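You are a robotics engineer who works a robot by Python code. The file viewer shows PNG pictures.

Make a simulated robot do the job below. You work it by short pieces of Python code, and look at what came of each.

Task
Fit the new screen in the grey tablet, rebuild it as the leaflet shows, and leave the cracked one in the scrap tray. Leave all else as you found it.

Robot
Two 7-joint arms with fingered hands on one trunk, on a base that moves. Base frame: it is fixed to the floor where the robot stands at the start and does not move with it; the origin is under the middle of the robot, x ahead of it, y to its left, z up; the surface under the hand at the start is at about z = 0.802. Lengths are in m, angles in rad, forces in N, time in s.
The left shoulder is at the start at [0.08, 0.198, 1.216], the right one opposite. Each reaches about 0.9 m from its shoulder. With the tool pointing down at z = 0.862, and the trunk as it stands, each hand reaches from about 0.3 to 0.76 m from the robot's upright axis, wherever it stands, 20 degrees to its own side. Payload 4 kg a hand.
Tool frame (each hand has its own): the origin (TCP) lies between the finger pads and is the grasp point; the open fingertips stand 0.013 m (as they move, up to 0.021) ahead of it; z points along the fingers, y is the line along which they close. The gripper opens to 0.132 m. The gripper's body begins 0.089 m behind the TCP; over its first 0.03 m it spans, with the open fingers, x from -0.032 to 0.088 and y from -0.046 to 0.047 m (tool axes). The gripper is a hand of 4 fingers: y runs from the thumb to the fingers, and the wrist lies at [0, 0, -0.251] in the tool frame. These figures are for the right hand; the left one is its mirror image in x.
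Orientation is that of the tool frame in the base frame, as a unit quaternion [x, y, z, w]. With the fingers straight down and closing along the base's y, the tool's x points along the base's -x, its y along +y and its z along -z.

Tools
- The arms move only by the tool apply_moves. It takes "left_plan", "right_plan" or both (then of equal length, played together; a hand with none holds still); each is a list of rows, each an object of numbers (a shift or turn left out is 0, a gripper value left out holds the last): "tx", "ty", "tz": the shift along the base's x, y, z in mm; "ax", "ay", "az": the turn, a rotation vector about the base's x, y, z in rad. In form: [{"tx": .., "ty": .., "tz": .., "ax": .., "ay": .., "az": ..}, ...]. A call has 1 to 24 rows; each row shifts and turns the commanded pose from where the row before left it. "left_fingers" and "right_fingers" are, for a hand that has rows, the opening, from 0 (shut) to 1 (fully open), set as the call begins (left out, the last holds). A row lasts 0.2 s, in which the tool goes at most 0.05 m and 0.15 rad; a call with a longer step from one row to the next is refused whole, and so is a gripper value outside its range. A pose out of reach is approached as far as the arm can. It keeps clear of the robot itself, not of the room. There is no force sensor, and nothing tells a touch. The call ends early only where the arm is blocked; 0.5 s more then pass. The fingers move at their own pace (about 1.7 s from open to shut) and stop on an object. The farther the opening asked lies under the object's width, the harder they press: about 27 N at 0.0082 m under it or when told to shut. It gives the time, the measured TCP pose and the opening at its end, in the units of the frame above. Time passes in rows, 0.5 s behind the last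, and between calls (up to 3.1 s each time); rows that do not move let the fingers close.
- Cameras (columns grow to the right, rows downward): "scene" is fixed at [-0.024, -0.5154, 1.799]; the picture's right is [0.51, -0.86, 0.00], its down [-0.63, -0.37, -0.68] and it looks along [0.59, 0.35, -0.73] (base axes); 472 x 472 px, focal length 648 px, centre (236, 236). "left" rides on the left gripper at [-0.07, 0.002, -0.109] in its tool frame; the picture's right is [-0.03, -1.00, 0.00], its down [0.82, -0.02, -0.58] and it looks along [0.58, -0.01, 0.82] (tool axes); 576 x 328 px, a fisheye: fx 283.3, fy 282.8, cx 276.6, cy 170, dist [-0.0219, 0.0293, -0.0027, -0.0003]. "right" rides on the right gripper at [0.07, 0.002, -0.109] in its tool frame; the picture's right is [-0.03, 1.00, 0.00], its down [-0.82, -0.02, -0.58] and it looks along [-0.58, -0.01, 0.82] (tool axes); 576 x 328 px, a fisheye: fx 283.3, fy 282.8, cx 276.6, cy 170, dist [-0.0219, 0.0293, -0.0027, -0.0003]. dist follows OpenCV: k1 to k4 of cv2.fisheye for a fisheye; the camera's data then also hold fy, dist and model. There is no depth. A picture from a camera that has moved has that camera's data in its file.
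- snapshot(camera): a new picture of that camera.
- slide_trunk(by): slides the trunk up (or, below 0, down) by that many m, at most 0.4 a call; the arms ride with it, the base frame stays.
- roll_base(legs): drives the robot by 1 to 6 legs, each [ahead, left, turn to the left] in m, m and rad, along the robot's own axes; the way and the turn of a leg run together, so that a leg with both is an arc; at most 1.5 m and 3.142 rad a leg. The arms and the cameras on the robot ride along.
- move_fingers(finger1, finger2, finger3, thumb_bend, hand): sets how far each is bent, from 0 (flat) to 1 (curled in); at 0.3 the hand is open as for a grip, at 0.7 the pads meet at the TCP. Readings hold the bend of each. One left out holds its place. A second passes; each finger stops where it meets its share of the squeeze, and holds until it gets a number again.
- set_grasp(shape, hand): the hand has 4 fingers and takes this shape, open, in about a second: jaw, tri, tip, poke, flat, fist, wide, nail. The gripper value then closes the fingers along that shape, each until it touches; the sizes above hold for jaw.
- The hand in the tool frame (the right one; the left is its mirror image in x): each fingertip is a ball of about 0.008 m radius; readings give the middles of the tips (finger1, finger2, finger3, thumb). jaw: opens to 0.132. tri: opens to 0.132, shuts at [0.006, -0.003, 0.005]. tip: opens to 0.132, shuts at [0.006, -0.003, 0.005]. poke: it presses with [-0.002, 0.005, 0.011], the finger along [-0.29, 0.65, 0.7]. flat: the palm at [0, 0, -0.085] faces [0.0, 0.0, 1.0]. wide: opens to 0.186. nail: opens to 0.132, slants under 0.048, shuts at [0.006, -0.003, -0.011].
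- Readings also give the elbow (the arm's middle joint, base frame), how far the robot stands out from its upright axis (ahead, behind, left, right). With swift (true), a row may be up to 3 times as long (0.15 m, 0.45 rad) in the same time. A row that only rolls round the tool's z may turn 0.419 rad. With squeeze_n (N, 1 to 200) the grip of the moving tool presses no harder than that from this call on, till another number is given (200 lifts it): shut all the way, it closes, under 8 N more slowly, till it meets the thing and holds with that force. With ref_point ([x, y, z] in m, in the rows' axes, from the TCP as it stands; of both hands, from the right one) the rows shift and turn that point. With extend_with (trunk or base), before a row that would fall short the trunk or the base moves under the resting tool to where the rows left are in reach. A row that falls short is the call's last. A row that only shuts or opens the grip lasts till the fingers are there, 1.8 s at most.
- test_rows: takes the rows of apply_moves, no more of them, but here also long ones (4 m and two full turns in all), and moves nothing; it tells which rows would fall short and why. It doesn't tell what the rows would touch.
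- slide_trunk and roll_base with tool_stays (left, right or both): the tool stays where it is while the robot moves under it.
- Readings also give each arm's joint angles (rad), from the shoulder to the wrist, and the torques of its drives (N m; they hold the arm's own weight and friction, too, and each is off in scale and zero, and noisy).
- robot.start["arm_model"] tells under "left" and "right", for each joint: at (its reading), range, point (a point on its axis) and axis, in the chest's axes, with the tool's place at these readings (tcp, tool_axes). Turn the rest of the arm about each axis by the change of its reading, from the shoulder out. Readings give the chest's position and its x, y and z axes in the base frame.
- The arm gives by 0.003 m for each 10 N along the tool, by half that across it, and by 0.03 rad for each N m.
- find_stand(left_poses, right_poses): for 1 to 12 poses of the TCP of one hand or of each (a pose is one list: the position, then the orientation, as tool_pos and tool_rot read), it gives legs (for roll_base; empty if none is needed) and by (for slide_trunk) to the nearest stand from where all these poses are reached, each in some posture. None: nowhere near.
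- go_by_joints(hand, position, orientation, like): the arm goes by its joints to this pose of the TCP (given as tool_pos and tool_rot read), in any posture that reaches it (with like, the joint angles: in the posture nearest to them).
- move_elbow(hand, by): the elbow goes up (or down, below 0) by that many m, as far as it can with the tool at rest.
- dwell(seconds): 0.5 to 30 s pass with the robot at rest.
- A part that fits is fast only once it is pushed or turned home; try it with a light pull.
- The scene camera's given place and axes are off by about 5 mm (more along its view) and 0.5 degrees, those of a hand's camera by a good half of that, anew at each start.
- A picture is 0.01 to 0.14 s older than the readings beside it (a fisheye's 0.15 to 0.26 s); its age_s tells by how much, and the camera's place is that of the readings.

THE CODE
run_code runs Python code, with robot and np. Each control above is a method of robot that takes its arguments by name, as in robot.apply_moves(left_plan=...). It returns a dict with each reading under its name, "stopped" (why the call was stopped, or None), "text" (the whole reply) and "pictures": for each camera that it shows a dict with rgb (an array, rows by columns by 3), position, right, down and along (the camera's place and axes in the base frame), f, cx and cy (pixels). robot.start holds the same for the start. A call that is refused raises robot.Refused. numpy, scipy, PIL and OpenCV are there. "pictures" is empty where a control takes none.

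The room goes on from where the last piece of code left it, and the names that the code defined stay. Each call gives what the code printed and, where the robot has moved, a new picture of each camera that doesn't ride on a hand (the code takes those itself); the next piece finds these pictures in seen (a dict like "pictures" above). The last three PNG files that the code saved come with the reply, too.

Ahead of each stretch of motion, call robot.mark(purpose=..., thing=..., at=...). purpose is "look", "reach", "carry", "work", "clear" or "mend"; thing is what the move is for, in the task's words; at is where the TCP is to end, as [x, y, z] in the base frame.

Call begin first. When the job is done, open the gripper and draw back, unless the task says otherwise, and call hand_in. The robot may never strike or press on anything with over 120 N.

Request:
begin()

```text
The code runs in /workdir/runs/start0.
time: 0.0
left_tool_pos: [0.5573, 0.1581, 0.9279]
left_tool_rot: [-0.001, 1.0, 0.0, -0.001]
left_grip_width: 0.1319
left_shape: jaw
left_bend: [0.3, 0.3, 0.3, 0.3]
left_fingertips: [[-0.0177, 0.0733, 0.0049], [0.018, 0.0746, 0.005], [0.0181, -0.0738, 0.0054], [-0.0178, -0.0732, 0.0049]]
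left_joint angles: [-0.08, 0.113, 1.36, 0.588, 1.857, 2.85, -2.775]
left_joint torques: [0.39, 14.27, 13.4, 5.63, -0.03, -0.05, -0.03]
left_elbow: [0.269, 0.1811, 1.0683]
right_tool_pos: [0.4915, -0.3284, 0.9261]
right_tool_rot: [0.0, 1.0, 0.0, -0.001]
right_grip_width: 0.1322
right_shape: jaw
right_bend: [0.3, 0.3, 0.3, 0.3]
right_fingertips: [[0.0176, 0.0737, 0.0054], [-0.0182, 0.0735, 0.0047], [-0.0181, -0.0739, 0.0052], [0.0182, -0.0732, 0.0049]]
right_joint angles: [0.307, -0.161, 1.623, 0.599, 1.848, 2.861, -0.031]
right_joint torques: [0.16, 10.43, 13.12, 6.26, -0.06, -0.16, 0.08]
right_elbow: [0.2168, -0.2427, 1.0691]
trunk travel left (down, up): [-0.625, 0.215]
robot x, y, heading: [0.0007, 0.003, 0.002]
stands out: [0.652, 0.275, 0.275, 0.411]
chest position: [0.0035, -0.0011, 1.2152]
chest axes: [[1.0, 0.0, -0.0025], [0.0, 1.0, 0.0004], [0.0025, -0.0004, 1.0]]
at 0 s; pictures: scene
```

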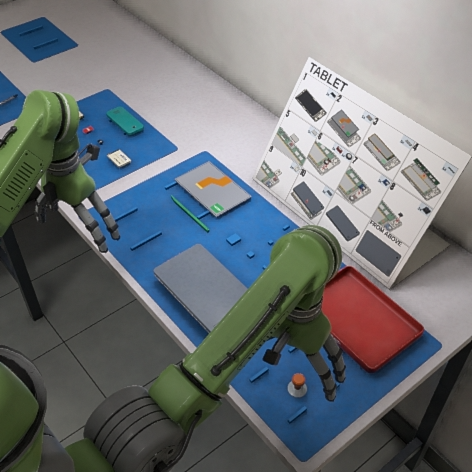

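```python
from PIL import Image
import cv2, json
print(robot.start.keys())
def save(p, name, scale=1, crop=None):
    im = Image.fromarray(np.asarray(p['rgb']).astype(np.uint8))
    if crop: im = im.crop(crop)
    if scale!=1: im = im.resize((int(im.width*scale), int(im.height*scale)), Image.LANCZOS)
    im.save(name)
s = robot.snapshot(camera='scene')['pictures']['scene']
l = robot.snapshot(camera='left')['pictures']['left']
r = robot.snapshot(camera='right')['pictures']['right']
print({k:v for k,v in s.items() if k!='rgb'})
print({k:v for k,v in l.items() if k!='rgb'})
print({k:v for k,v in r.items() if k!='rgb'})
save(s,'s.png',2.5); save(l,'l.png',2); save(r,'r.png',2)
print(robot.start['arm_model'])
```

```text
dict_keys(['stopped', 'text', 'time', 'left_tool_pos', 'left_tool_rot', 'left_grip_width', 'left_shape', 'left_bend', 'left_fingertips', 'left_joint angles', 'left_joint torques', 'left_elbow', 'right_tool_pos', 'right_tool_rot', 'right_grip_width', 'right_shape', 'right_bend', 'right_fingertips', 'right_joint angles', 'right_joint torques', 'right_elbow', 'trunk travel left (down, up)', 'robot x, y, heading', 'stands out', 'chest position', 'chest axes', 'pictures', 'arm_model'])
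{'position': array([-0.024 , -0.5154,  1.799 ]), 'right': array([ 0.5117, -0.8592,  0.    ]), 'down': array([-0.6281, -0.374 , -0.6824]), 'along': array([ 0.5863,  0.3492, -0.731 ]), 'f': 648.4, 'cx': 236.0, 'cy': 236.0, 'age_s': 0.09}
{'position': array([0.627 , 0.1611, 1.0356]), 'right': array([ 0.0232, -0.9998, -0.    ]), 'down': array([-0.8161, -0.019 ,  0.5776]), 'along': array([-0.5774, -0.0134, -0.8164]), 'f': 283.3, 'cx': 276.6, 'cy': 170.0, 'fy': 282.8, 'dist': array([-0.0219,  0.0293, -0.0027, -0.0003]), 'model': 'fisheye', 'age_s': 0.206}
{'position': array([ 0.4217, -0.327 ,  1.035 ]), 'right': array([0.0253, 0.9997, 0.0011]), 'down': array([ 0.8173, -0.0213,  0.5757]), 'along': array([ 0.5756, -0.0137, -0.8176]), 'f': 283.3, 'cx': 276.6, 'cy': 170.0, 'fy': 282.8, 'dist': array([-0.0219,  0.0293, -0.0027, -0.0003]), 'model': 'fisheye', 'age_s': 0.174}
{'left': {'at': [-0.08081, 0.11257, 1.35891, 0.58835, 1.85616, 2.8503, -2.77542], 'range': [[-1.8675, 1.8675], [-1.15192, 2.16421], [-0.45379, 1.65806], [0.03491, 2.56563], [-2.86234, 2.86234], [-2.86234, 2.86234], [-3.00197, 3.00197]], 'point': [[0.0767, 0.1981, 0.1003], [0.077, 0.1981, 0.0002], [0.0962, 0.1965, -0.1666], [0.2663, 0.1827, -0.147], [0.369, 0.1744, -0.1326], [0.5514, 0.1597, -0.0347], [0.5517, 0.1596, -0.1047]], 'axis': [[-0.0025, 0.0004, 1.0], [-0.0807, -0.9967, 0.0002], [-0.0807, -0.9967, 0.0002], [-0.0807, -0.9967, 0.0002], [-0.8787, 0.071, -0.472], [-0.8107, 0.3103, 0.4964], [-0.0044, 0.0007, 1.0]], 'slides': [False, False, False, False, False, False, False], 'tcp': [0.5525, 0.1595, -0.286], 'tool_axes': [[-1.0, -0.0001, -0.0044], [-0.0001, 1.0, -0.0007], [0.0044, -0.0007, -1.0]]}, 'right': {'at': [0.30753, -0.16127, 1.62403, 0.59882, 1.84778, 2.86129, -0.03176], 'range': [[-1.8675, 1.8675],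 [-1.15192, 2.16421], [-0.45379, 1.65806], [0.03491, 2.56563], [-2.86234, 2.86234], [-2.86234, 2.86234], [-3.00197, 3.00197]], 'point': [[0.0767, -0.1969, 0.1005], [0.077, -0.197, 0.0004], [0.0517, -0.1889, -0.1654], [0.2145, -0.2406, -0.1473], [0.3127, -0.2718, -0.1328], [0.4869, -0.3272, -0.0346], [0.4871, -0.3271, -0.1046]], 'axis': [[0.0025, -0.0004, -1.0], [-0.3027, -0.9531, -0.0003], [-0.3027, -0.9531, -0.0003], [-0.3027, -0.9531, -0.0003], [0.8394, -0.2668, 0.4735], [0.8675, -0.0269, -0.4967], [0.004, 0.0009, -1.0]], 'slides': [False, False, False, False, False, False, False], 'tcp': [0.4879, -0.3269, -0.2859], 'tool_axes': [[-1.0, -0.0002, -0.004], [-0.0002, 1.0, 0.0009], [0.004, 0.0009, -1.0]]}}
at 0 s; pictures: s.png, l.png, r.png
```

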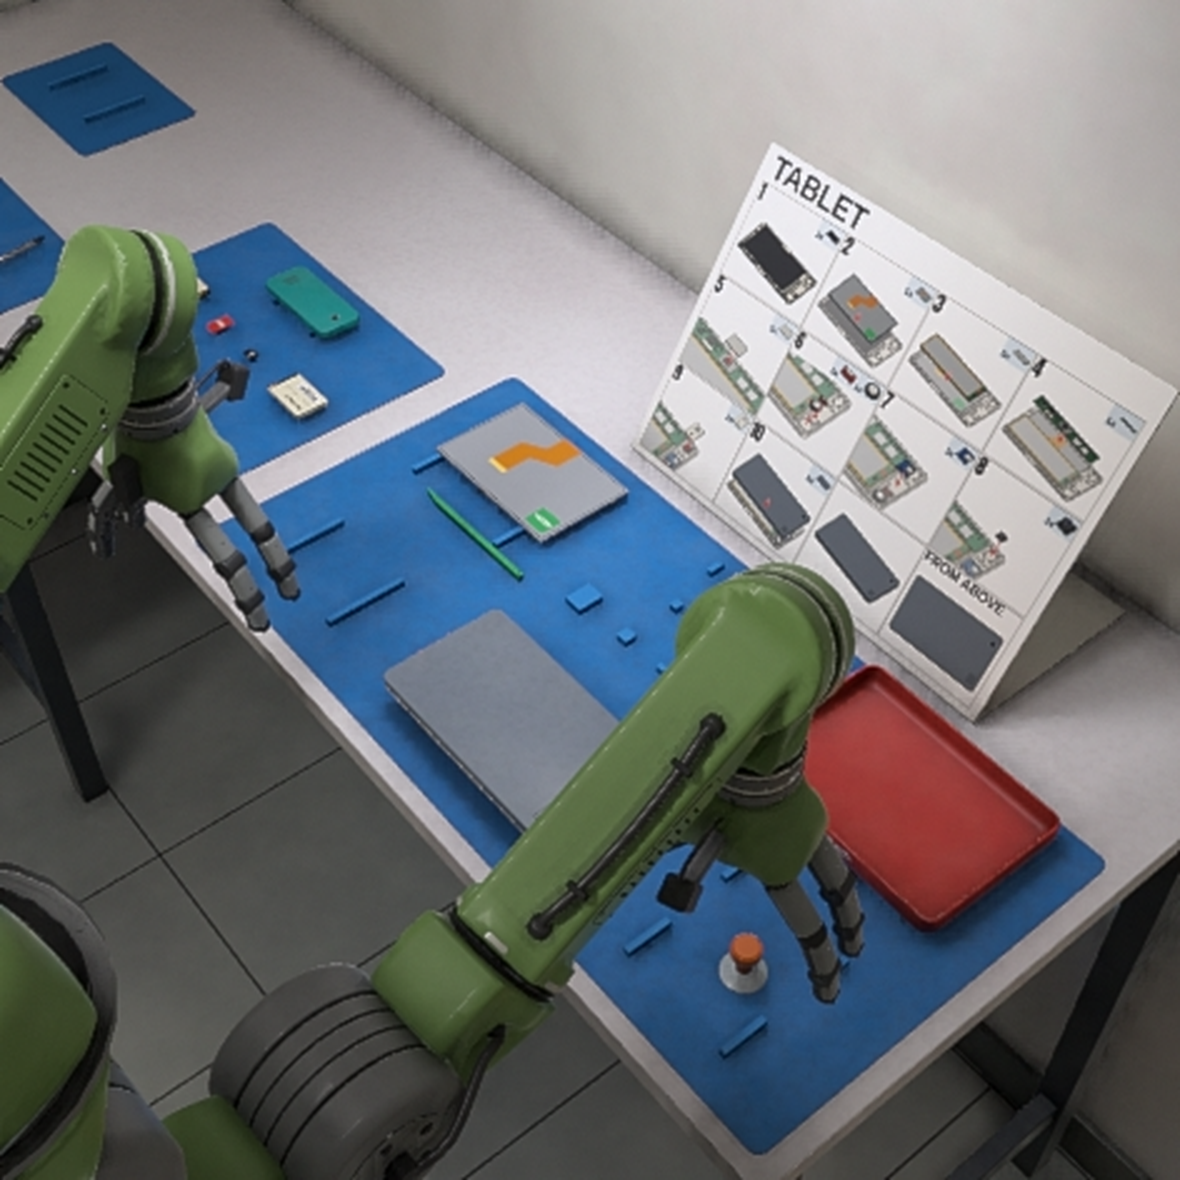

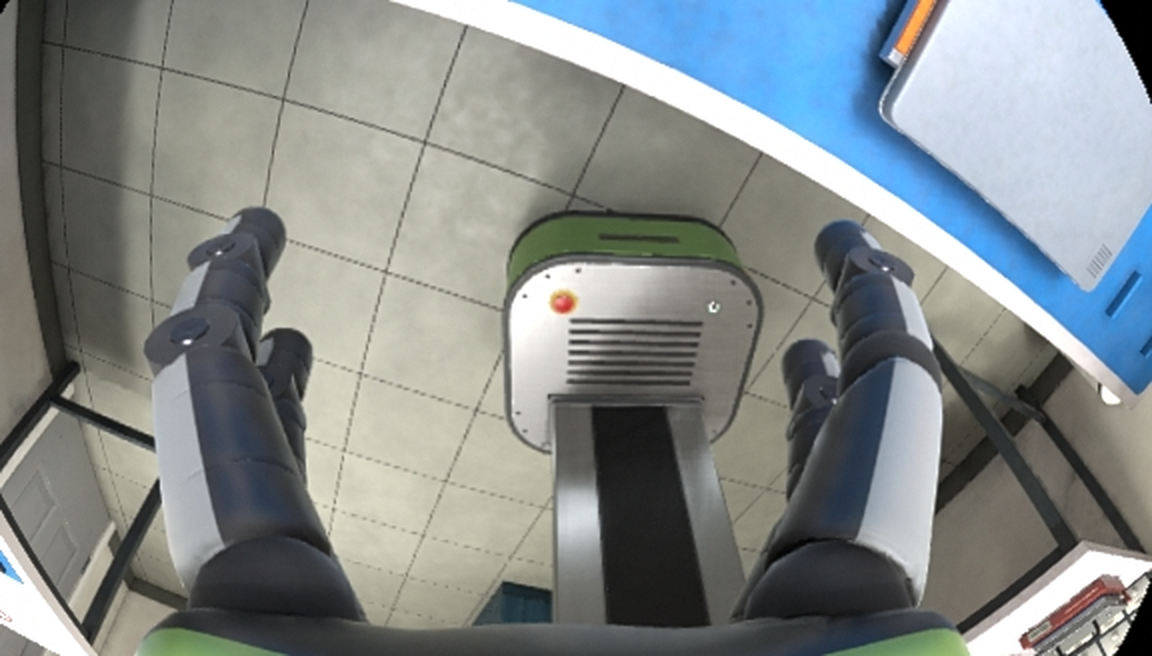

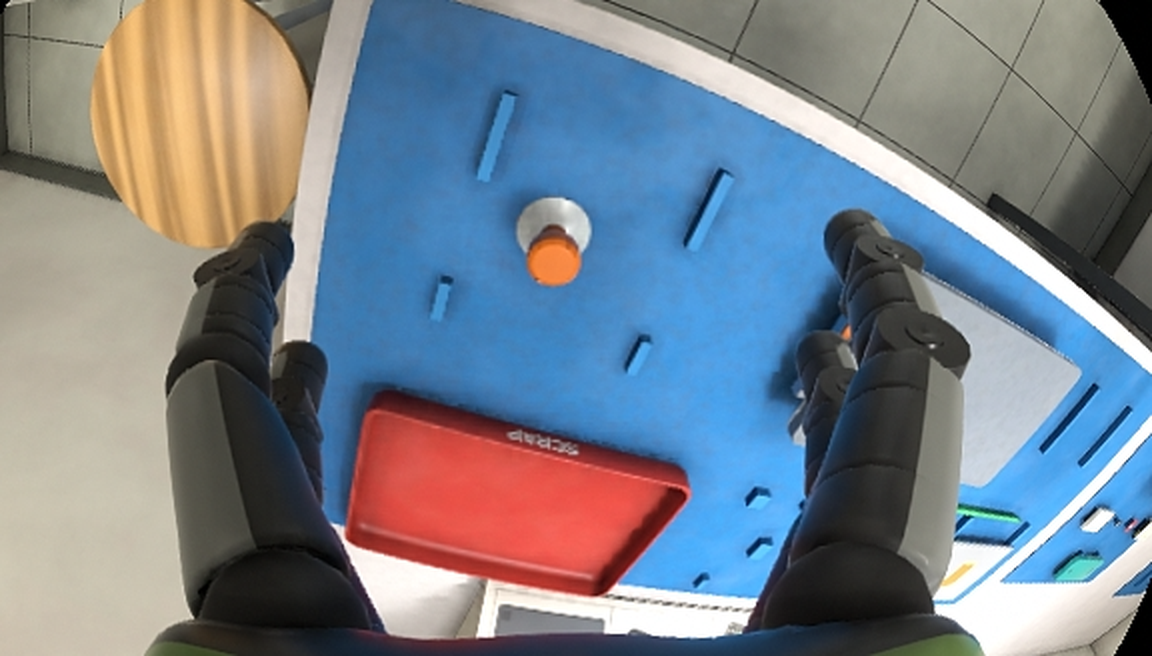

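```python
imgs=[np.asarray(robot.snapshot(camera='scene')['pictures']['scene']['rgb']).astype(float) for i in range(8)]
avg=np.mean(imgs,0); print(np.std(imgs,0).mean())
A=Image.fromarray(avg.astype(np.uint8))
A.crop((245,50,472,295)).resize((227*5,245*5),Image.BICUBIC).save('a.png')
A.crop((100,140,330,360)).resize((230*5,220*5),Image.BICUBIC).save('b.png')
```

```text
0.6900300503393401
at 0 s; pictures: a.png, b.png
```

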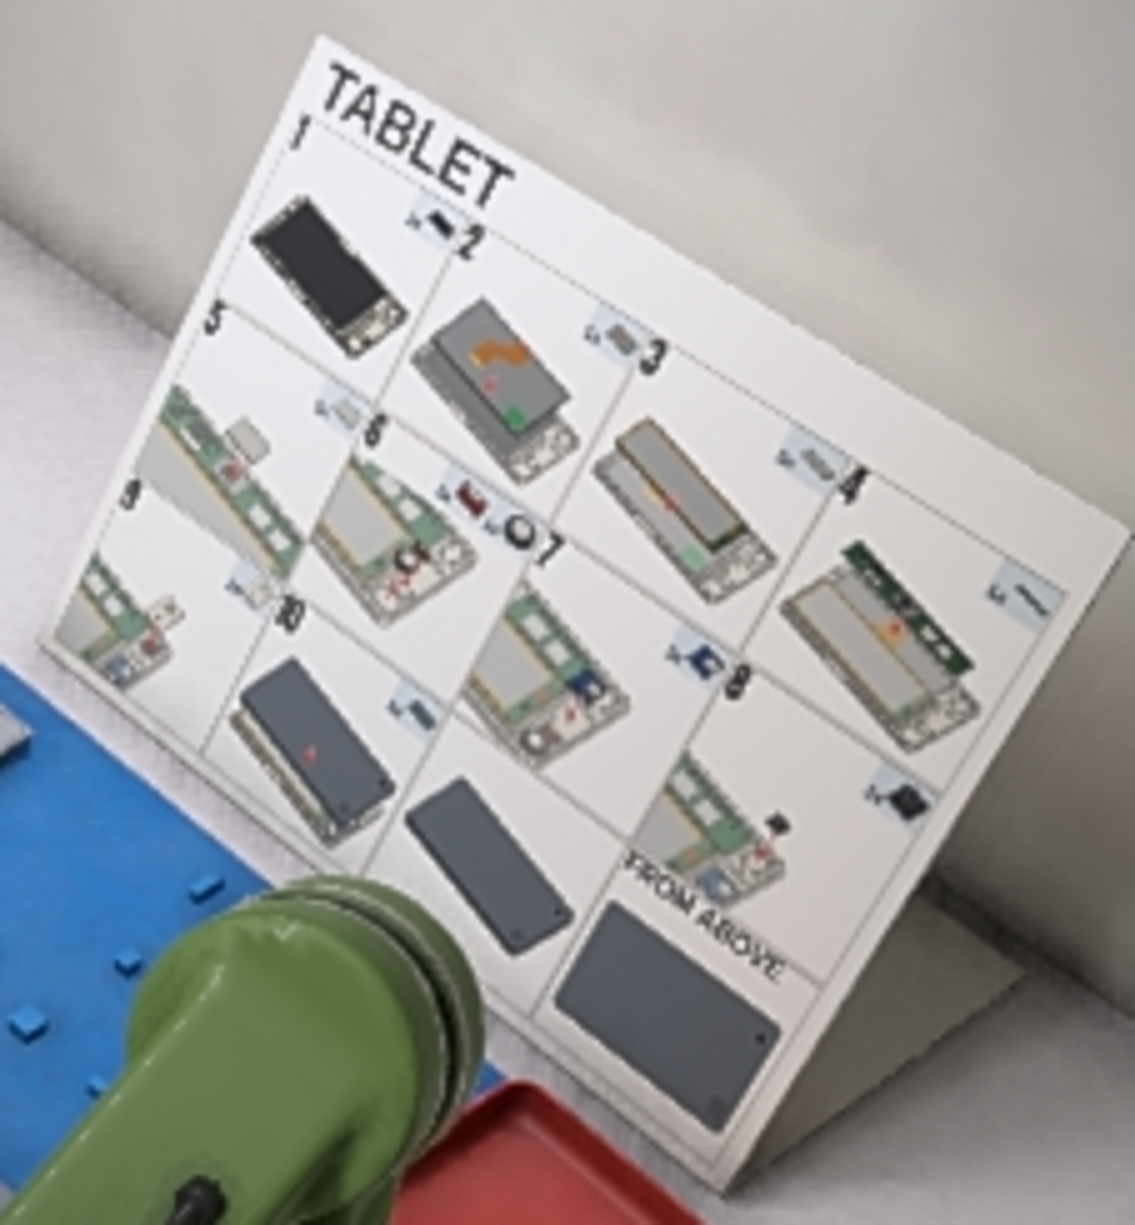

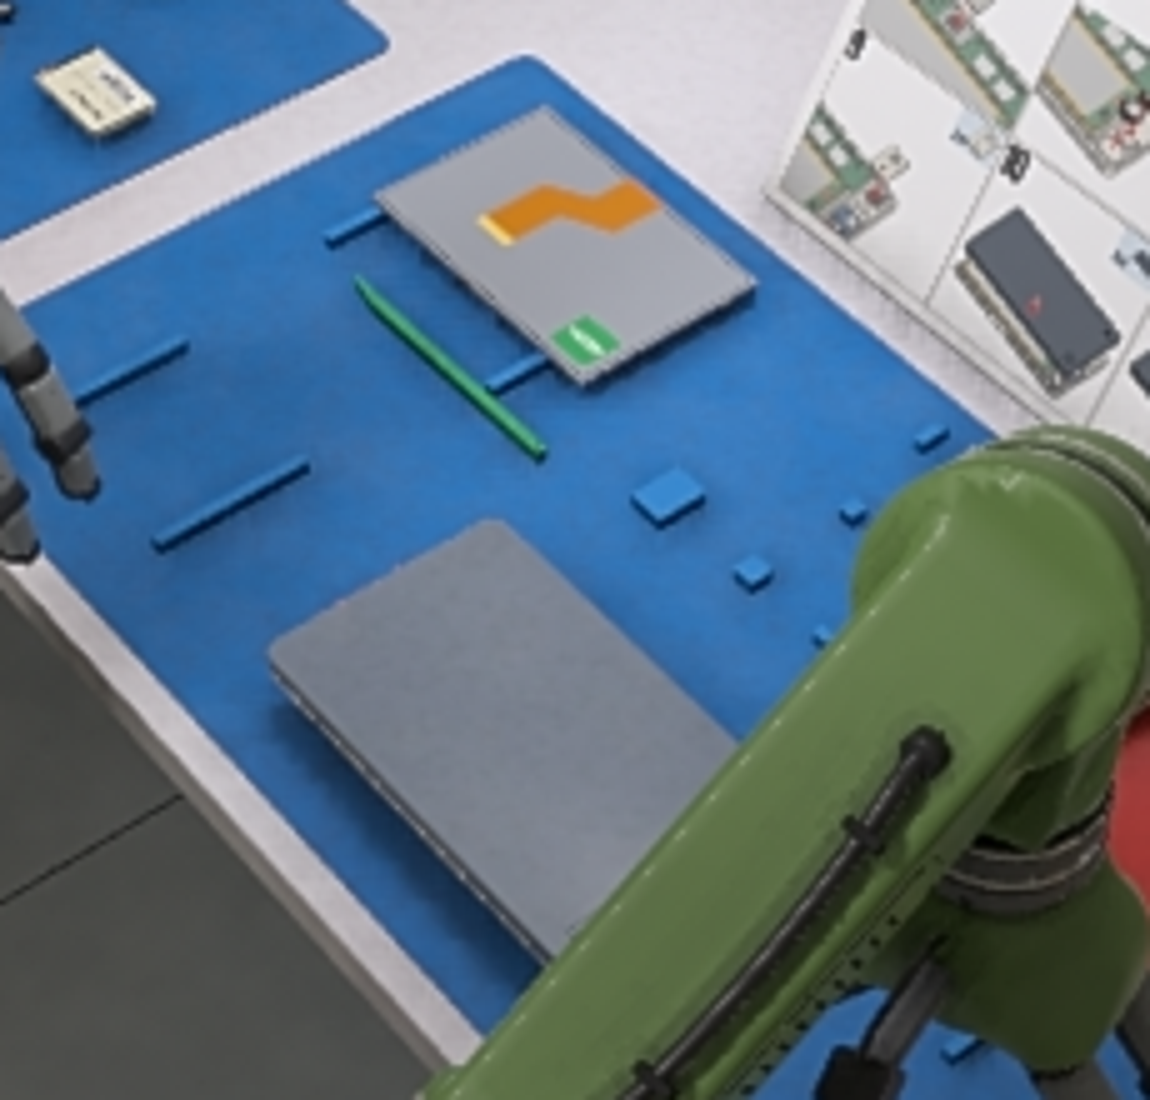

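```python
from scipy.spatial.transform import Rotation as Rot
def cam_R(p): return np.stack([p['right'],p['down'],p['along']],1)
def project(p, P):
    P=np.asarray(P,float); c=(P-p['position'])@cam_R(p)
    if p.get('model')=='fisheye':
        rr=np.hypot(c[...,0],c[...,1]); th=np.arctan2(rr,c[...,2]); k=p['dist']
        td=th*(1+k[0]*th**2+k[1]*th**4+k[2]*th**6+k[3]*th**8)
        sc=td/np.maximum(rr,1e-12)
        u=p['f']*c[...,0]*sc+p['cx']; v=p['fy']*c[...,1]*sc+p['cy']
        bad=th>1.45
        return np.stack([np.where(bad,-1e4,u),np.where(bad,-1e4,v)],-1)
    return np.stack([p['f']*c[...,0]/c[...,2]+p['cx'], p['f']*c[...,1]/c[...,2]+p['cy']],-1)
def ray(p,uv):
    u,v=uv
    if p.get('model')=='fisheye':
        x=(u-p['cx'])/p['f']; y=(v-p['cy'])/p['fy']; td=np.hypot(x,y); k=p['dist']; th=td
        for i in range(20): th=td/(1+k[0]*th**2+k[1]*th**4+k[2]*th**6+k[3]*th**8)
        d=np.array([x/max(td,1e-12)*np.sin(th),y/max(td,1e-12)*np.sin(th),np.cos(th)])
    else:
        d=np.array([(u-p['cx'])/p['f'],(v-p['cy'])/p['f'],1.])
    d=cam_R(p)@d
    return d/np.linalg.norm(d)
def hit(p,uv,z):
    d=ray(p,uv); t=(z-p['position'][2])/d[2]; return p['position']+t*d
def tri(obs):
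    A=np.zeros((3,3)); b=np.zeros(3)
    for p,uv in obs:
        d=ray(p,uv); M=np.eye(3)-np.outer(d,d); A+=M; b+=M@p['position']
    X=np.linalg.solve(A,b)
    return X,[np.round(project(p,X)-np.array(uv),1) for p,uv in obs]
def rect(p,O,eu,ev,w,h,res,rgb=None):
    # plane picture: centre O, right eu, down ev
    W=int(round(w/res));H=int(round(h/res))
    uu,vv=np.meshgrid((np.arange(W)-W/2)*res,(np.arange(H)-H/2)*res)
    P=np.asarray(O)+uu[...,None]*np.asarray(eu)+vv[...,None]*np.asarray(ev)
    m=project(p,P).astype(np.float32)
    src=np.asarray(p['rgb'] if rgb is None else rgb).astype(np.uint8)
    return cv2.remap(src,m[...,0],m[...,1],cv2.INTER_CUBIC)
S0=dict(s); S0['rgb']=avg.astype(np.uint8); L0=l; R0=r
for n,uv in dict(matFL=(513/2.5,378/2.5),matFR=(1110/2.5,865/2.5),matNR=(755/2.5,1160/2.5),edge1=(150/2.5,515/2.5),edge2=(740/2.5,1170/2.5),leafL=(633/2.5,445/2.5),leafR=(975/2.5,722/2.5),cup=(744/2.5,970/2.5)).items():
    print(n,hit(S0,uv,0.802).round(4))
im=rect(S0,[0.6,0,0.802],[0,-1,0],[-1,0,0],1.2,0.9,0.001)
Image.fromarray(im).save('a.png')
im=rect(R0,[0.6,0,0.802],[0,-1,0],[-1,0,0],1.2,0.9,0.001)
Image.fromarray(im).save('b.png')
```

```text
matFL [0.9767 0.1665 0.802 ]
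matFR [ 0.7341 -0.5035  0.802 ]
matNR [ 0.4047 -0.3817  0.802 ]
edge1 [0.6552 0.3395 0.802 ]
edge2 [ 0.3941 -0.3765  0.802 ]
leafL [0.9523 0.0201 0.802 ]
leafR [ 0.8084 -0.37    0.802 ]
cup [ 0.5217 -0.3141  0.802 ]
at 0 s; pictures: a.png, b.png
```

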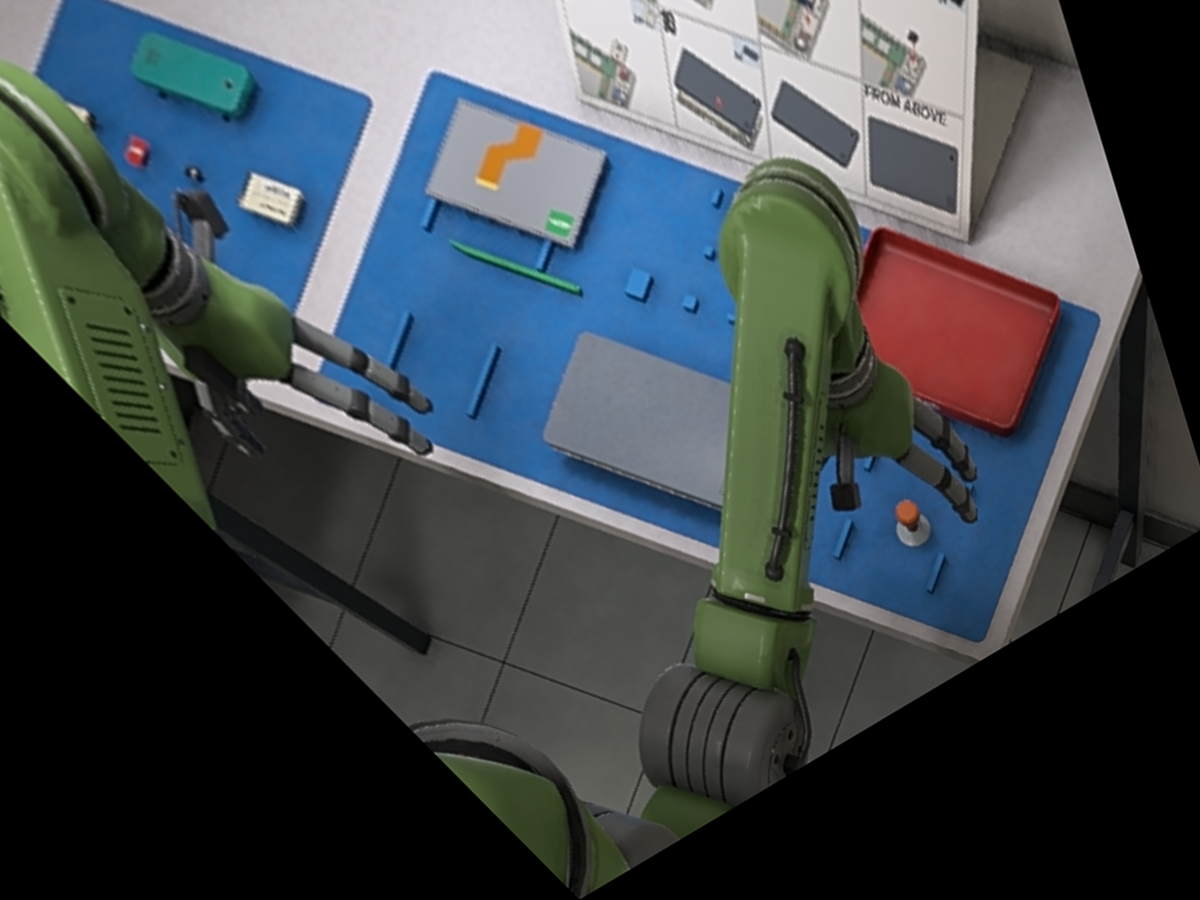

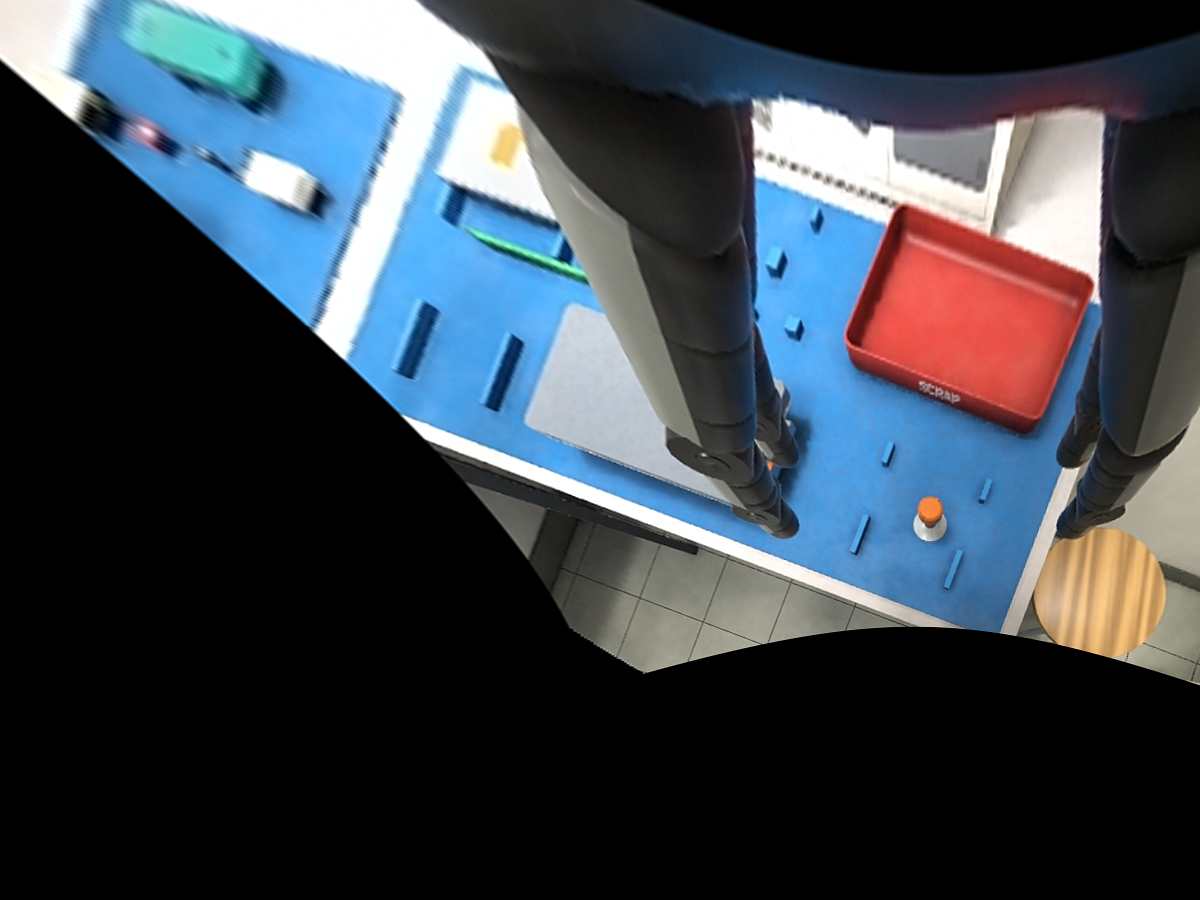

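```python
def snap(cam,n=1):
    ps=[robot.snapshot(camera=cam)['pictures'][cam] for i in range(n)]
    p=dict(ps[-1]); p['rgb']=np.mean([np.asarray(q['rgb']).astype(float) for q in ps],0).round().astype(np.uint8); return p
L0=snap('left',4); R0=snap('right',4)
save(L0,'a.png',6,(416,0,576,190))
save(R0,'b.png',6,(360,100,576,300))
TH=np.radians(-20); EU=np.array([np.cos(TH),np.sin(TH),0]); EV=np.array([-np.sin(TH),np.cos(TH),0]); EZ=np.array([0,0,1.])
def W(u,v,z): return u*EU+v*EV+z*EZ
def T(P): P=np.asarray(P); return np.array([P@EU,P@EV,P[2]])
X,e=tri([(S0,(100+268/5,140+655/5)),(L0,(882/2,105/2))]); print(T(X),e)
X,e=tri([(S0,(100+495/5,140+518/5)),(R0,(975/2,487/2))]); print(T(X),e)
X,e=tri([(S0,(100+268/5,140+655/5)),(R0,(1080/2,372/2)),(L0,(882/2,105/2))]); print(T(X),e)
print(T(hit(L0,(1088/2,290/2),X[2])))
from PIL import ImageDraw
def top(p,u,v,z,w,h,res,name=None,grid=0.01,lab=1):
    im=Image.fromarray(rect(p,W(u,v,z),-EV,-EU,w,h,res)); d=ImageDraw.Draw(im,'RGBA')
    if grid:
        for k in range(int(np.ceil((v-w/2)/grid)),int(np.floor((v+w/2)/grid))+1):
            x=im.width/2-(k*grid-v)/res; d.line([(x,0),(x,im.height)],fill=(255,255,0,50))
            if k%lab==0: d.text((x+2,2),'%d'%round(k*grid*1000),fill=(255,255,0,255))
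        for k in range(int(np.ceil((u-h/2)/grid)),int(np.floor((u+h/2)/grid))+1):
            y=im.height/2-(k*grid-u)/res; d.line([(0,y),(im.width,y)],fill=(255,255,0,50))
            if k%lab==0: d.text((2,y+2),'%d'%round(k*grid*1000),fill=(255,255,0,255))
    if name: im.save(name)
    return im
top(S0,0.70,0.14,0.804,0.8,0.46,0.0006,'c.png',0.05)
```

```text
[0.5477797  0.23581858 0.83192251] [array([ 2.6, -1.4]), array([-5. ,  4.6])]
[0.67463407 0.25265689 0.81223338] [array([ 4.3, -2.5]), array([ 3.7, -5.2])]
[0.55130784 0.235201   0.82903634] [array([ 4.4, -1.2]), array([ 3.3, -2.6]), array([-4.1,  0.5])]
[0.54868038 0.02770971 0.82903634]
at 0 s; pictures: a.png, b.png, c.png
```

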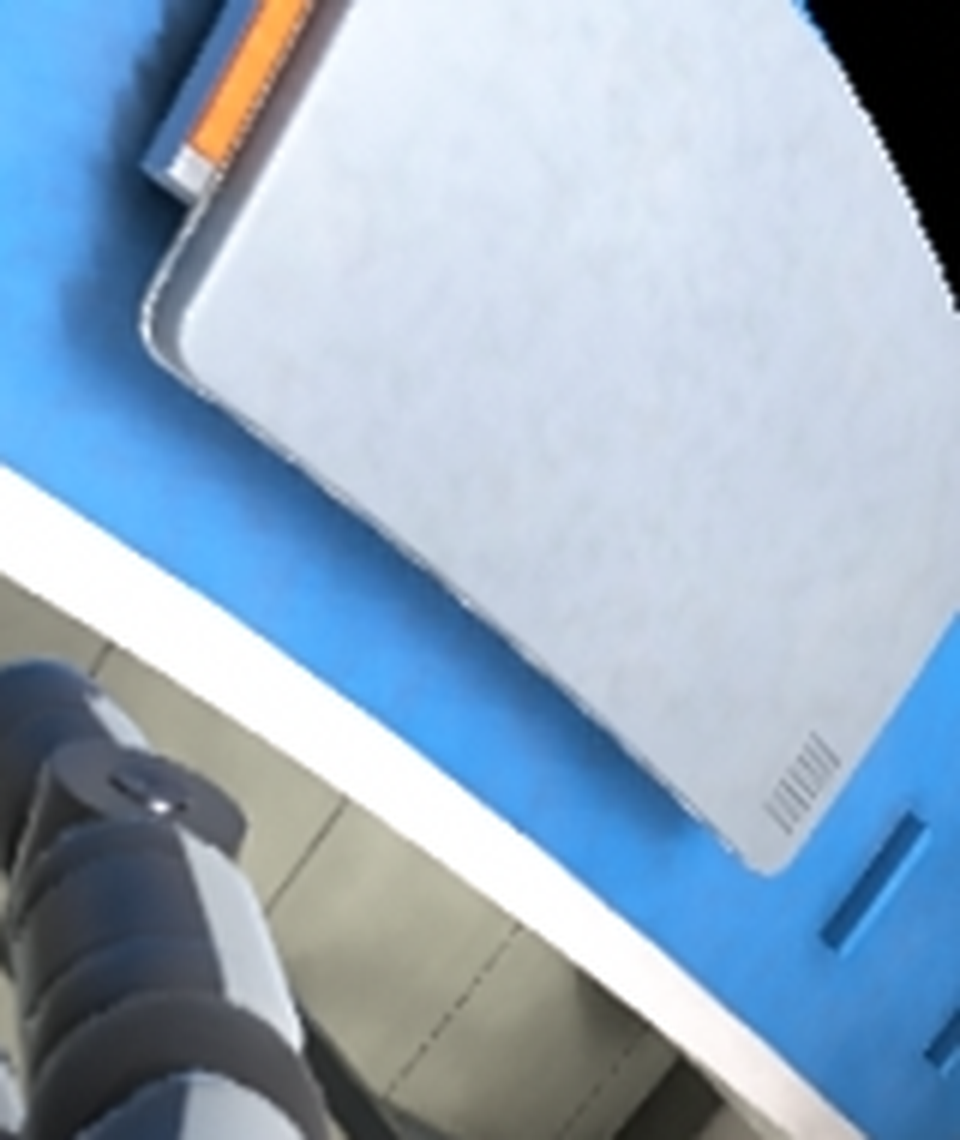

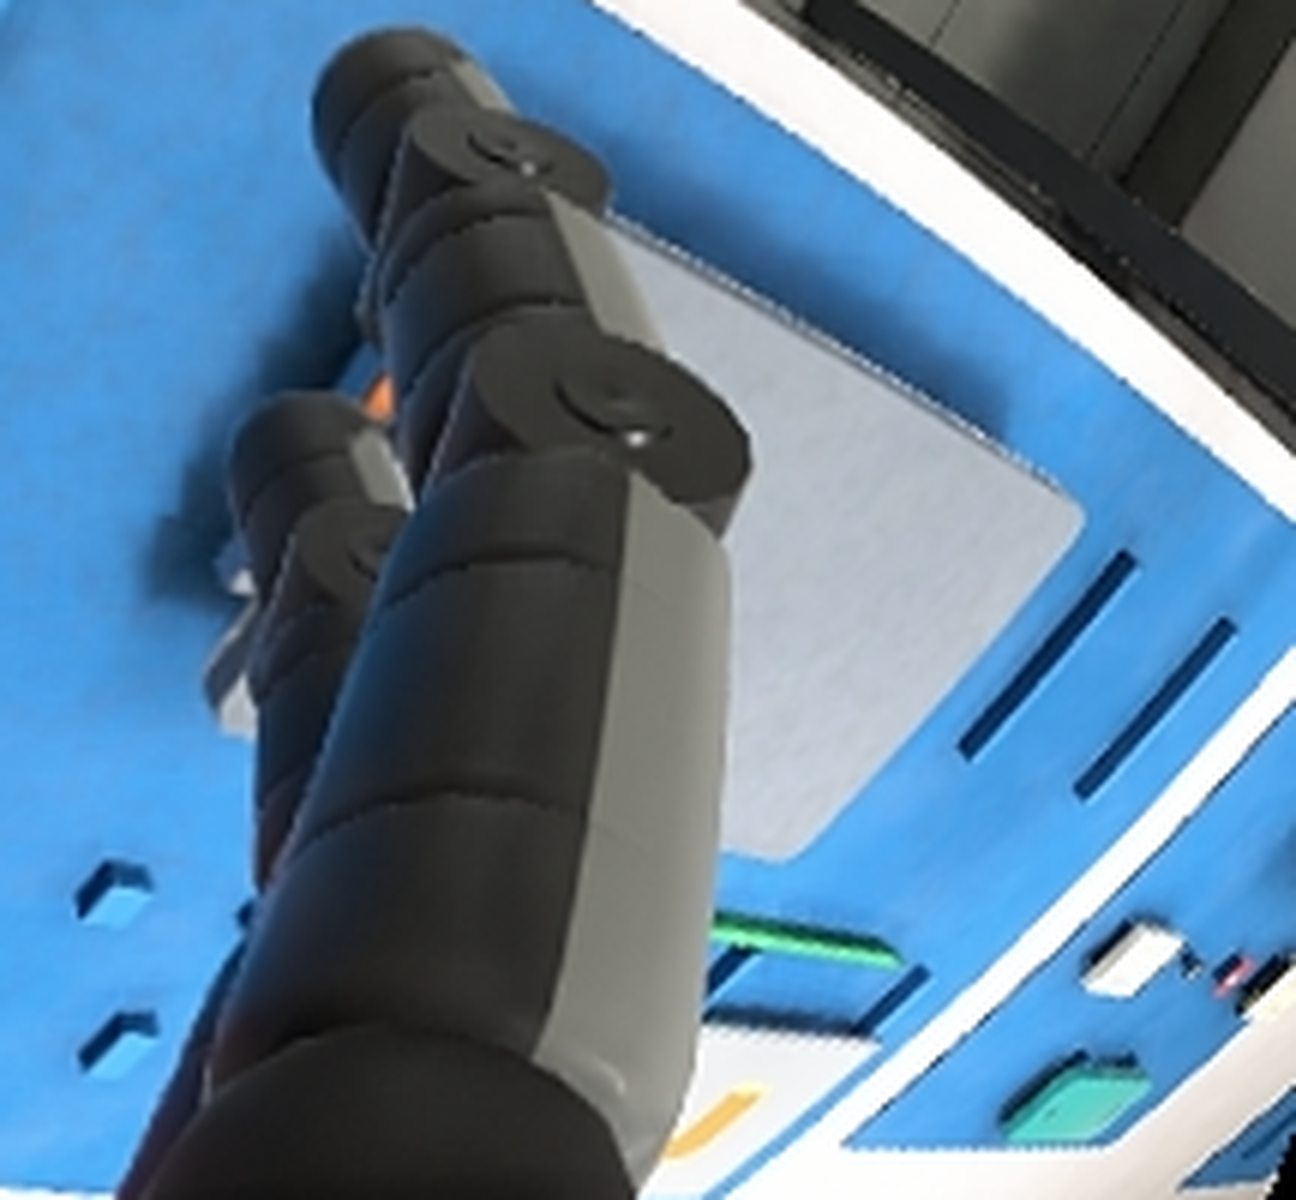

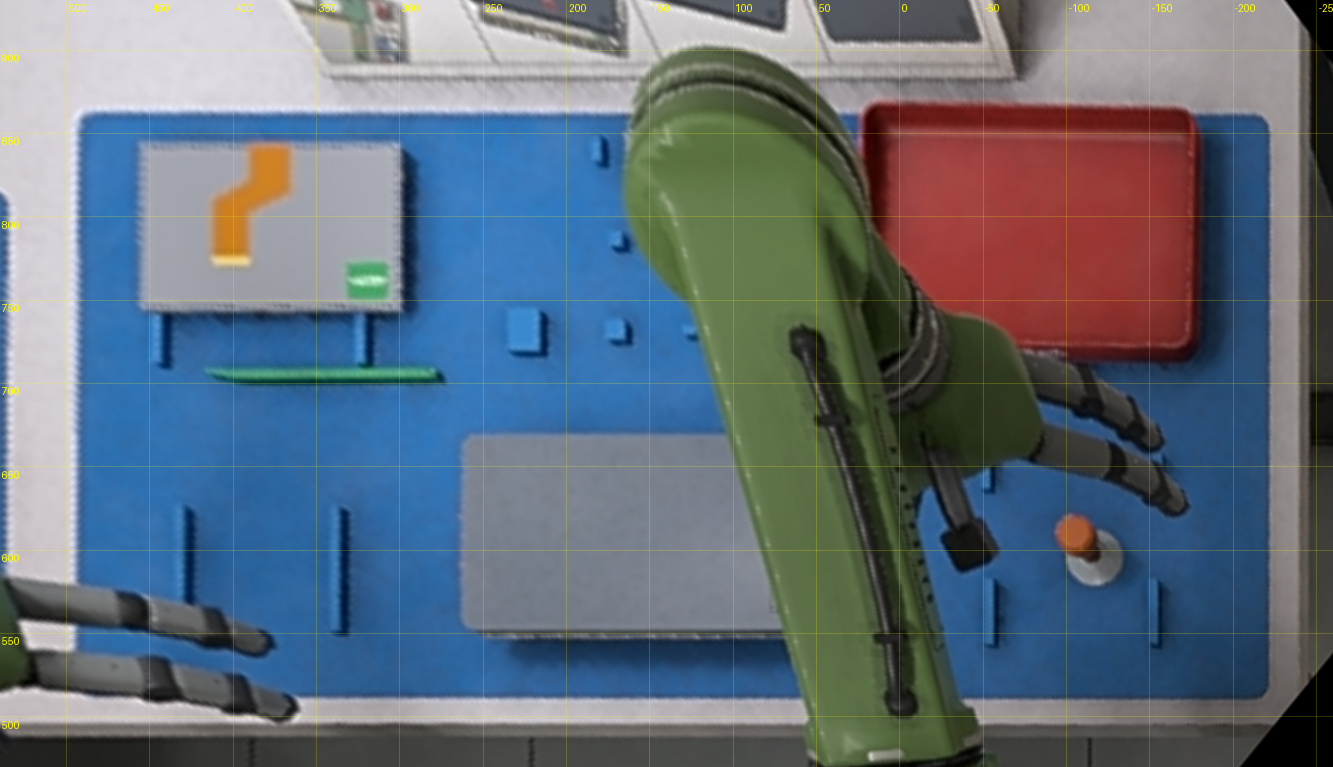

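```python
from scipy.optimize import least_squares
AM=robot.start['arm_model']
def fk(h,q):
    m=AM[h]; R=np.eye(3); t=np.zeros(3)
    for i in range(7):
        a=np.array(m['axis'][i]); a=a/np.linalg.norm(a); p=np.array(m['point'][i])
        Ri=Rot.from_rotvec(a*(q[i]-m['at'][i])).as_matrix()
        t=t+R@(p-Ri@p); R=R@Ri
    return R@np.array(m['tcp'])+t, R@np.array(m['tool_axes']).T
def RD(yaw_deg):
    # tool down; yaw 0: tool y along +v ; +90: tool y along -u
    return Rot.from_euler('z',TH+np.radians(yaw_deg))*Rot.from_quat([0,1,0,0])
def ik(h,p,R,q0):
    rg=np.array(AM[h]['range']); mid=rg.mean(1); hw=(rg[:,1]-rg[:,0])/2
    def f(q):
        pp,RR=fk(h,q); return np.r_[(pp-p)*100,Rot.from_matrix(RR@R.T).as_rotvec()*30,0.1*((q-mid)/hw)**4]
    r=least_squares(f,np.clip(q0,rg[:,0]+1e-3,rg[:,1]-1e-3),bounds=(rg[:,0],rg[:,1]))
    return r.x,np.linalg.norm(r.fun[:6])
tg=[('left',0.6,0.135,0.83,90),('left',0.587,0.38,0.81,90),('left',0.79,0.375,0.81,90),('left',0.79,0.375,0.9,90),('right',0.56,0.05,0.83,0),('right',0.56,0.05,0.92,0),('right',0.84,0.18,0.81,0),('right',0.56,-0.1,0.81,90),('right',0.79,-0.08,0.82,90)]
for bu,dz in [(0.12,0),(0.16,0),(0.16,0.06),(0.2,0.08)]:
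    print(bu,dz)
    for h,u,v,z,yw in tg:
        p=np.array([u-bu,v-0.14,z-1.2152-dz]); R=(Rot.from_euler('z',np.radians(yw))*Rot.from_quat([0,1,0,0])).as_matrix()
        q0=np.array(AM[h]['at']); q0[6]+= np.radians(yw)*(1 if h=='left' else -1)
        q,e=ik(h,p,R,q0); print('  ',h,u,v,z,q.round(2),round(e,2))
print(robot.find_stand(left_poses=[list(W(u,v,z))+list(RD(y).as_quat()) for h,u,v,z,y in tg if h=='left'],right_poses=[list(W(u,v,z))+list(RD(y).as_quat()) for h,u,v,z,y in tg if h=='right'])['text'])
```

```text
0.12 0
   left 0.6 0.135 0.83 [-0.47 -0.11  1.3   0.71  2.21  2.43 -0.46] 0.0
   left 0.587 0.38 0.81 [ 0.11 -0.39  1.33  0.98  2.17  2.48 -1.08] 0.0
   left 0.79 0.375 0.81 [ 0.06  0.86  0.13  0.76  2.38  2.17 -0.82] 0.0
   left 0.79 0.375 0.9 [ 0.06  0.79  0.56  0.51  2.25  2.38 -0.96] 0.0
   right 0.56 0.05 0.83 [-0.29 -0.46  1.4   1.03  2.08  2.6   0.8 ] 0.0
   right 0.56 0.05 0.92 [-0.29 -0.46  1.66  0.9   1.85  2.86  0.56] 1.75
   right 0.84 0.18 0.81 [-0.35  1.34 -0.21  0.33  2.65  1.64  1.43] 4.32
   right 0.56 -0.1 0.81 [ 0.12 -0.51  1.35  1.1   2.13  2.53 -1.12] 0.0
   right 0.79 -0.08 0.82 [ 0.04  0.84  0.18  0.75  2.36  2.21 -0.82] 0.0
0.16 0
   left 0.6 0.135 0.83 [-0.51 -0.28  1.36  0.86  2.15  2.52 -0.49] 0.0
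   left 0.587 0.38 0.81 [ 0.12 -0.56  1.36  1.16  2.12  2.55 -1.14] 0.0
   left 0.79 0.375 0.81 [ 0.07  0.51  0.62  0.67  2.33  2.25 -0.88] 0.0
   left 0.79 0.375 0.9 [ 0.07  0.51  0.94  0.44  2.2   2.44 -1.01] 0.0
   right 0.56 0.05 0.83 [-0.32 -0.63  1.42  1.2   2.03  2.66  0.78] 0.0
   right 0.56 0.05 0.92 [-0.32 -0.69  1.66  1.16  1.85  2.86  0.59] 2.87
   right 0.84 0.18 0.81 [-0.37  1.33 -0.21  0.33  2.62  1.71  1.43] 1.48
   right 0.56 -0.1 0.81 [ 0.13 -0.67  1.36  1.28  2.09  2.58 -1.18] 0.0
   right 0.79 -0.08 0.82 [ 0.04  0.49  0.68  0.63  2.32  2.27 -0.86] 0.0
0.16 0.06
   left 0.6 0.135 0.83 [-0.51 -0.27  1.18  0.9   2.3   2.3  -0.33] 0.0
   left 0.587 0.38 0.81 [ 0.12 -0.51  1.15  1.19  2.29  2.32 -0.98] 0.0
   left 0.79 0.375 0.81 [ 0.07  0.65  0.13  0.93  2.4   2.14 -0.81] 0.0
   left 0.79 0.375 0.9 [ 0.07  0.49  0.76  0.58  2.29  2.31 -0.91] 0.0
   right 0.56 0.05 0.83 [-0.32 -0.58  1.23  1.23  2.23  2.4   0.98] 0.0
   right 0.56 0.05 0.92 [-0.32 -0.65  1.54  1.15  1.9   2.8   0.65] 0.0
   right 0.84 0.18 0.81 [-0.37  1.24 -0.21  0.33  2.69  1.55  1.49] 2.79
   right 0.56 -0.1 0.81 [ 0.13 -0.6   1.13  1.32  2.26  2.35 -1.01] 0.0
   right 0.79 -0.08 0.82 [ 0.04  0.63  0.18  0.93  2.38  2.18 -0.81] 0.0
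0.2 0.08
   left 0.6 0.135 0.83 [-0.56 -0.4   1.15  1.06  2.31  2.29 -0.27] 0.0
   left 0.587 0.38 0.81 [ 0.14 -0.58  1.    1.42  2.28  2.32 -0.99] 0.0
   left 0.79 0.375 0.81 [ 0.07  0.44  0.26  1.06  2.36  2.2  -0.85] 0.0
   left 0.79 0.375 0.9 [ 0.07  0.23  1.    0.59  2.3   2.3  -0.91] 0.0
   right 0.56 0.05 0.83 [-0.36 -0.66  1.09  1.44  2.24  2.39  1.03] 0.0
   right 0.56 0.05 0.92 [-0.36 -0.8   1.47  1.36  1.96  2.74  0.75] 0.0
   right 0.84 0.18 0.81 [-0.4   1.2  -0.21  0.33  2.68  1.56  1.51] 0.57
   right 0.56 -0.1 0.81 [ 0.15 -0.63  0.92  1.57  2.26  2.36 -1.04] 0.0
   right 0.79 -0.08 0.82 [ 0.04  0.38  0.41  0.98  2.36  2.21 -0.83] 0.0
legs: [[0.45, 0.0, 0.0]]
by: 0.2
at 0 s; pictures: scene
```

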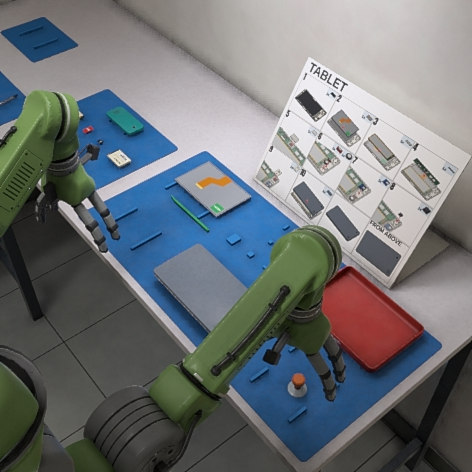

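```python
print('leg foot',T(hit(S0,(95/2.5,795/2.5),0)), T(hit(S0,(1050/2.5,1140/2.5),0)))
th=TH-0.002; D=W(0.20,0.12,0)[:2]-np.array([0.0007,0.003])
M=np.array([[np.sin(th)/th,-(1-np.cos(th))/th],[(1-np.cos(th))/th,np.sin(th)/th]])
a=np.linalg.solve(M,D); print(D,a)
robot.mark(purpose='reach',thing='grey tablet',at=list(W(0.757,0.278,1.007)))
r=robot.slide_trunk(by=0.08)
r=robot.roll_base(legs=[[float(a[0]),float(a[1]),float(th)]])
print(r['text'])
L1=snap('left',4); R1=snap('right',4)
save(L1,'a.png',2); save(R1,'b.png',2)
```

```text
leg foot [0.45412355 0.93857306 0.        ] [ 1.07793991e+00 -1.98935545e-01 -2.22044605e-16]
[0.22828094 0.04135909] [0.21867165 0.08100425]
time: 4.0
left_tool_pos: [0.7935, 0.0059, 1.0054]
left_tool_rot: [0.17, 0.985, 0.001, -0.001]
left_grip_width: 0.1319
left_shape: jaw
left_bend: [0.3, 0.3, 0.3, 0.3]
left_fingertips: [[-0.0177, 0.0733, 0.0049], [0.018, 0.0746, 0.005], [0.0181, -0.0738, 0.0054], [-0.0178, -0.0732, 0.0049]]
left_joint angles: [-0.08, 0.112, 1.391, 0.552, 1.871, 2.834, -2.759]
left_joint torques: [0.4, 13.83, 13.8, 6.11, -0.1, 0.03, -0.09]
left_elbow: [0.5271, 0.1247, 1.1475]
right_tool_pos: [0.5696, -0.4286, 1.0065]
right_tool_rot: [0.17, 0.985, 0.001, -0.001]
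right_grip_width: 0.1322
right_shape: jaw
right_bend: [0.3, 0.3, 0.3, 0.3]
right_fingertips: [[0.0176, 0.0737, 0.0054], [-0.0182, 0.0735, 0.0047], [-0.0181, -0.0739, 0.0052], [0.0182, -0.0732, 0.0049]]
right_joint angles: [0.307, -0.162, 1.653, 0.569, 1.857, 2.852, -0.023]
right_joint torques: [0.47, 9.86, 12.95, 6.22, -0.1, -0.06, 0.02]
right_elbow: [0.3395, -0.2546, 1.146]
trunk travel left (down, up): [-0.701, 0.139]
robot x, y, heading: [0.2167, 0.0422, -0.339]
stands out: [0.652, 0.275, 0.275, 0.41]
chest position: [0.2192, 0.0433, 1.2917]
chest axes: [[0.9418, -0.336, -0.0029], [0.336, 0.9418, 0.0003], [0.0026, -0.0012, 1.0]]
at 4 s; pictures: scene, a.png, b.png
```

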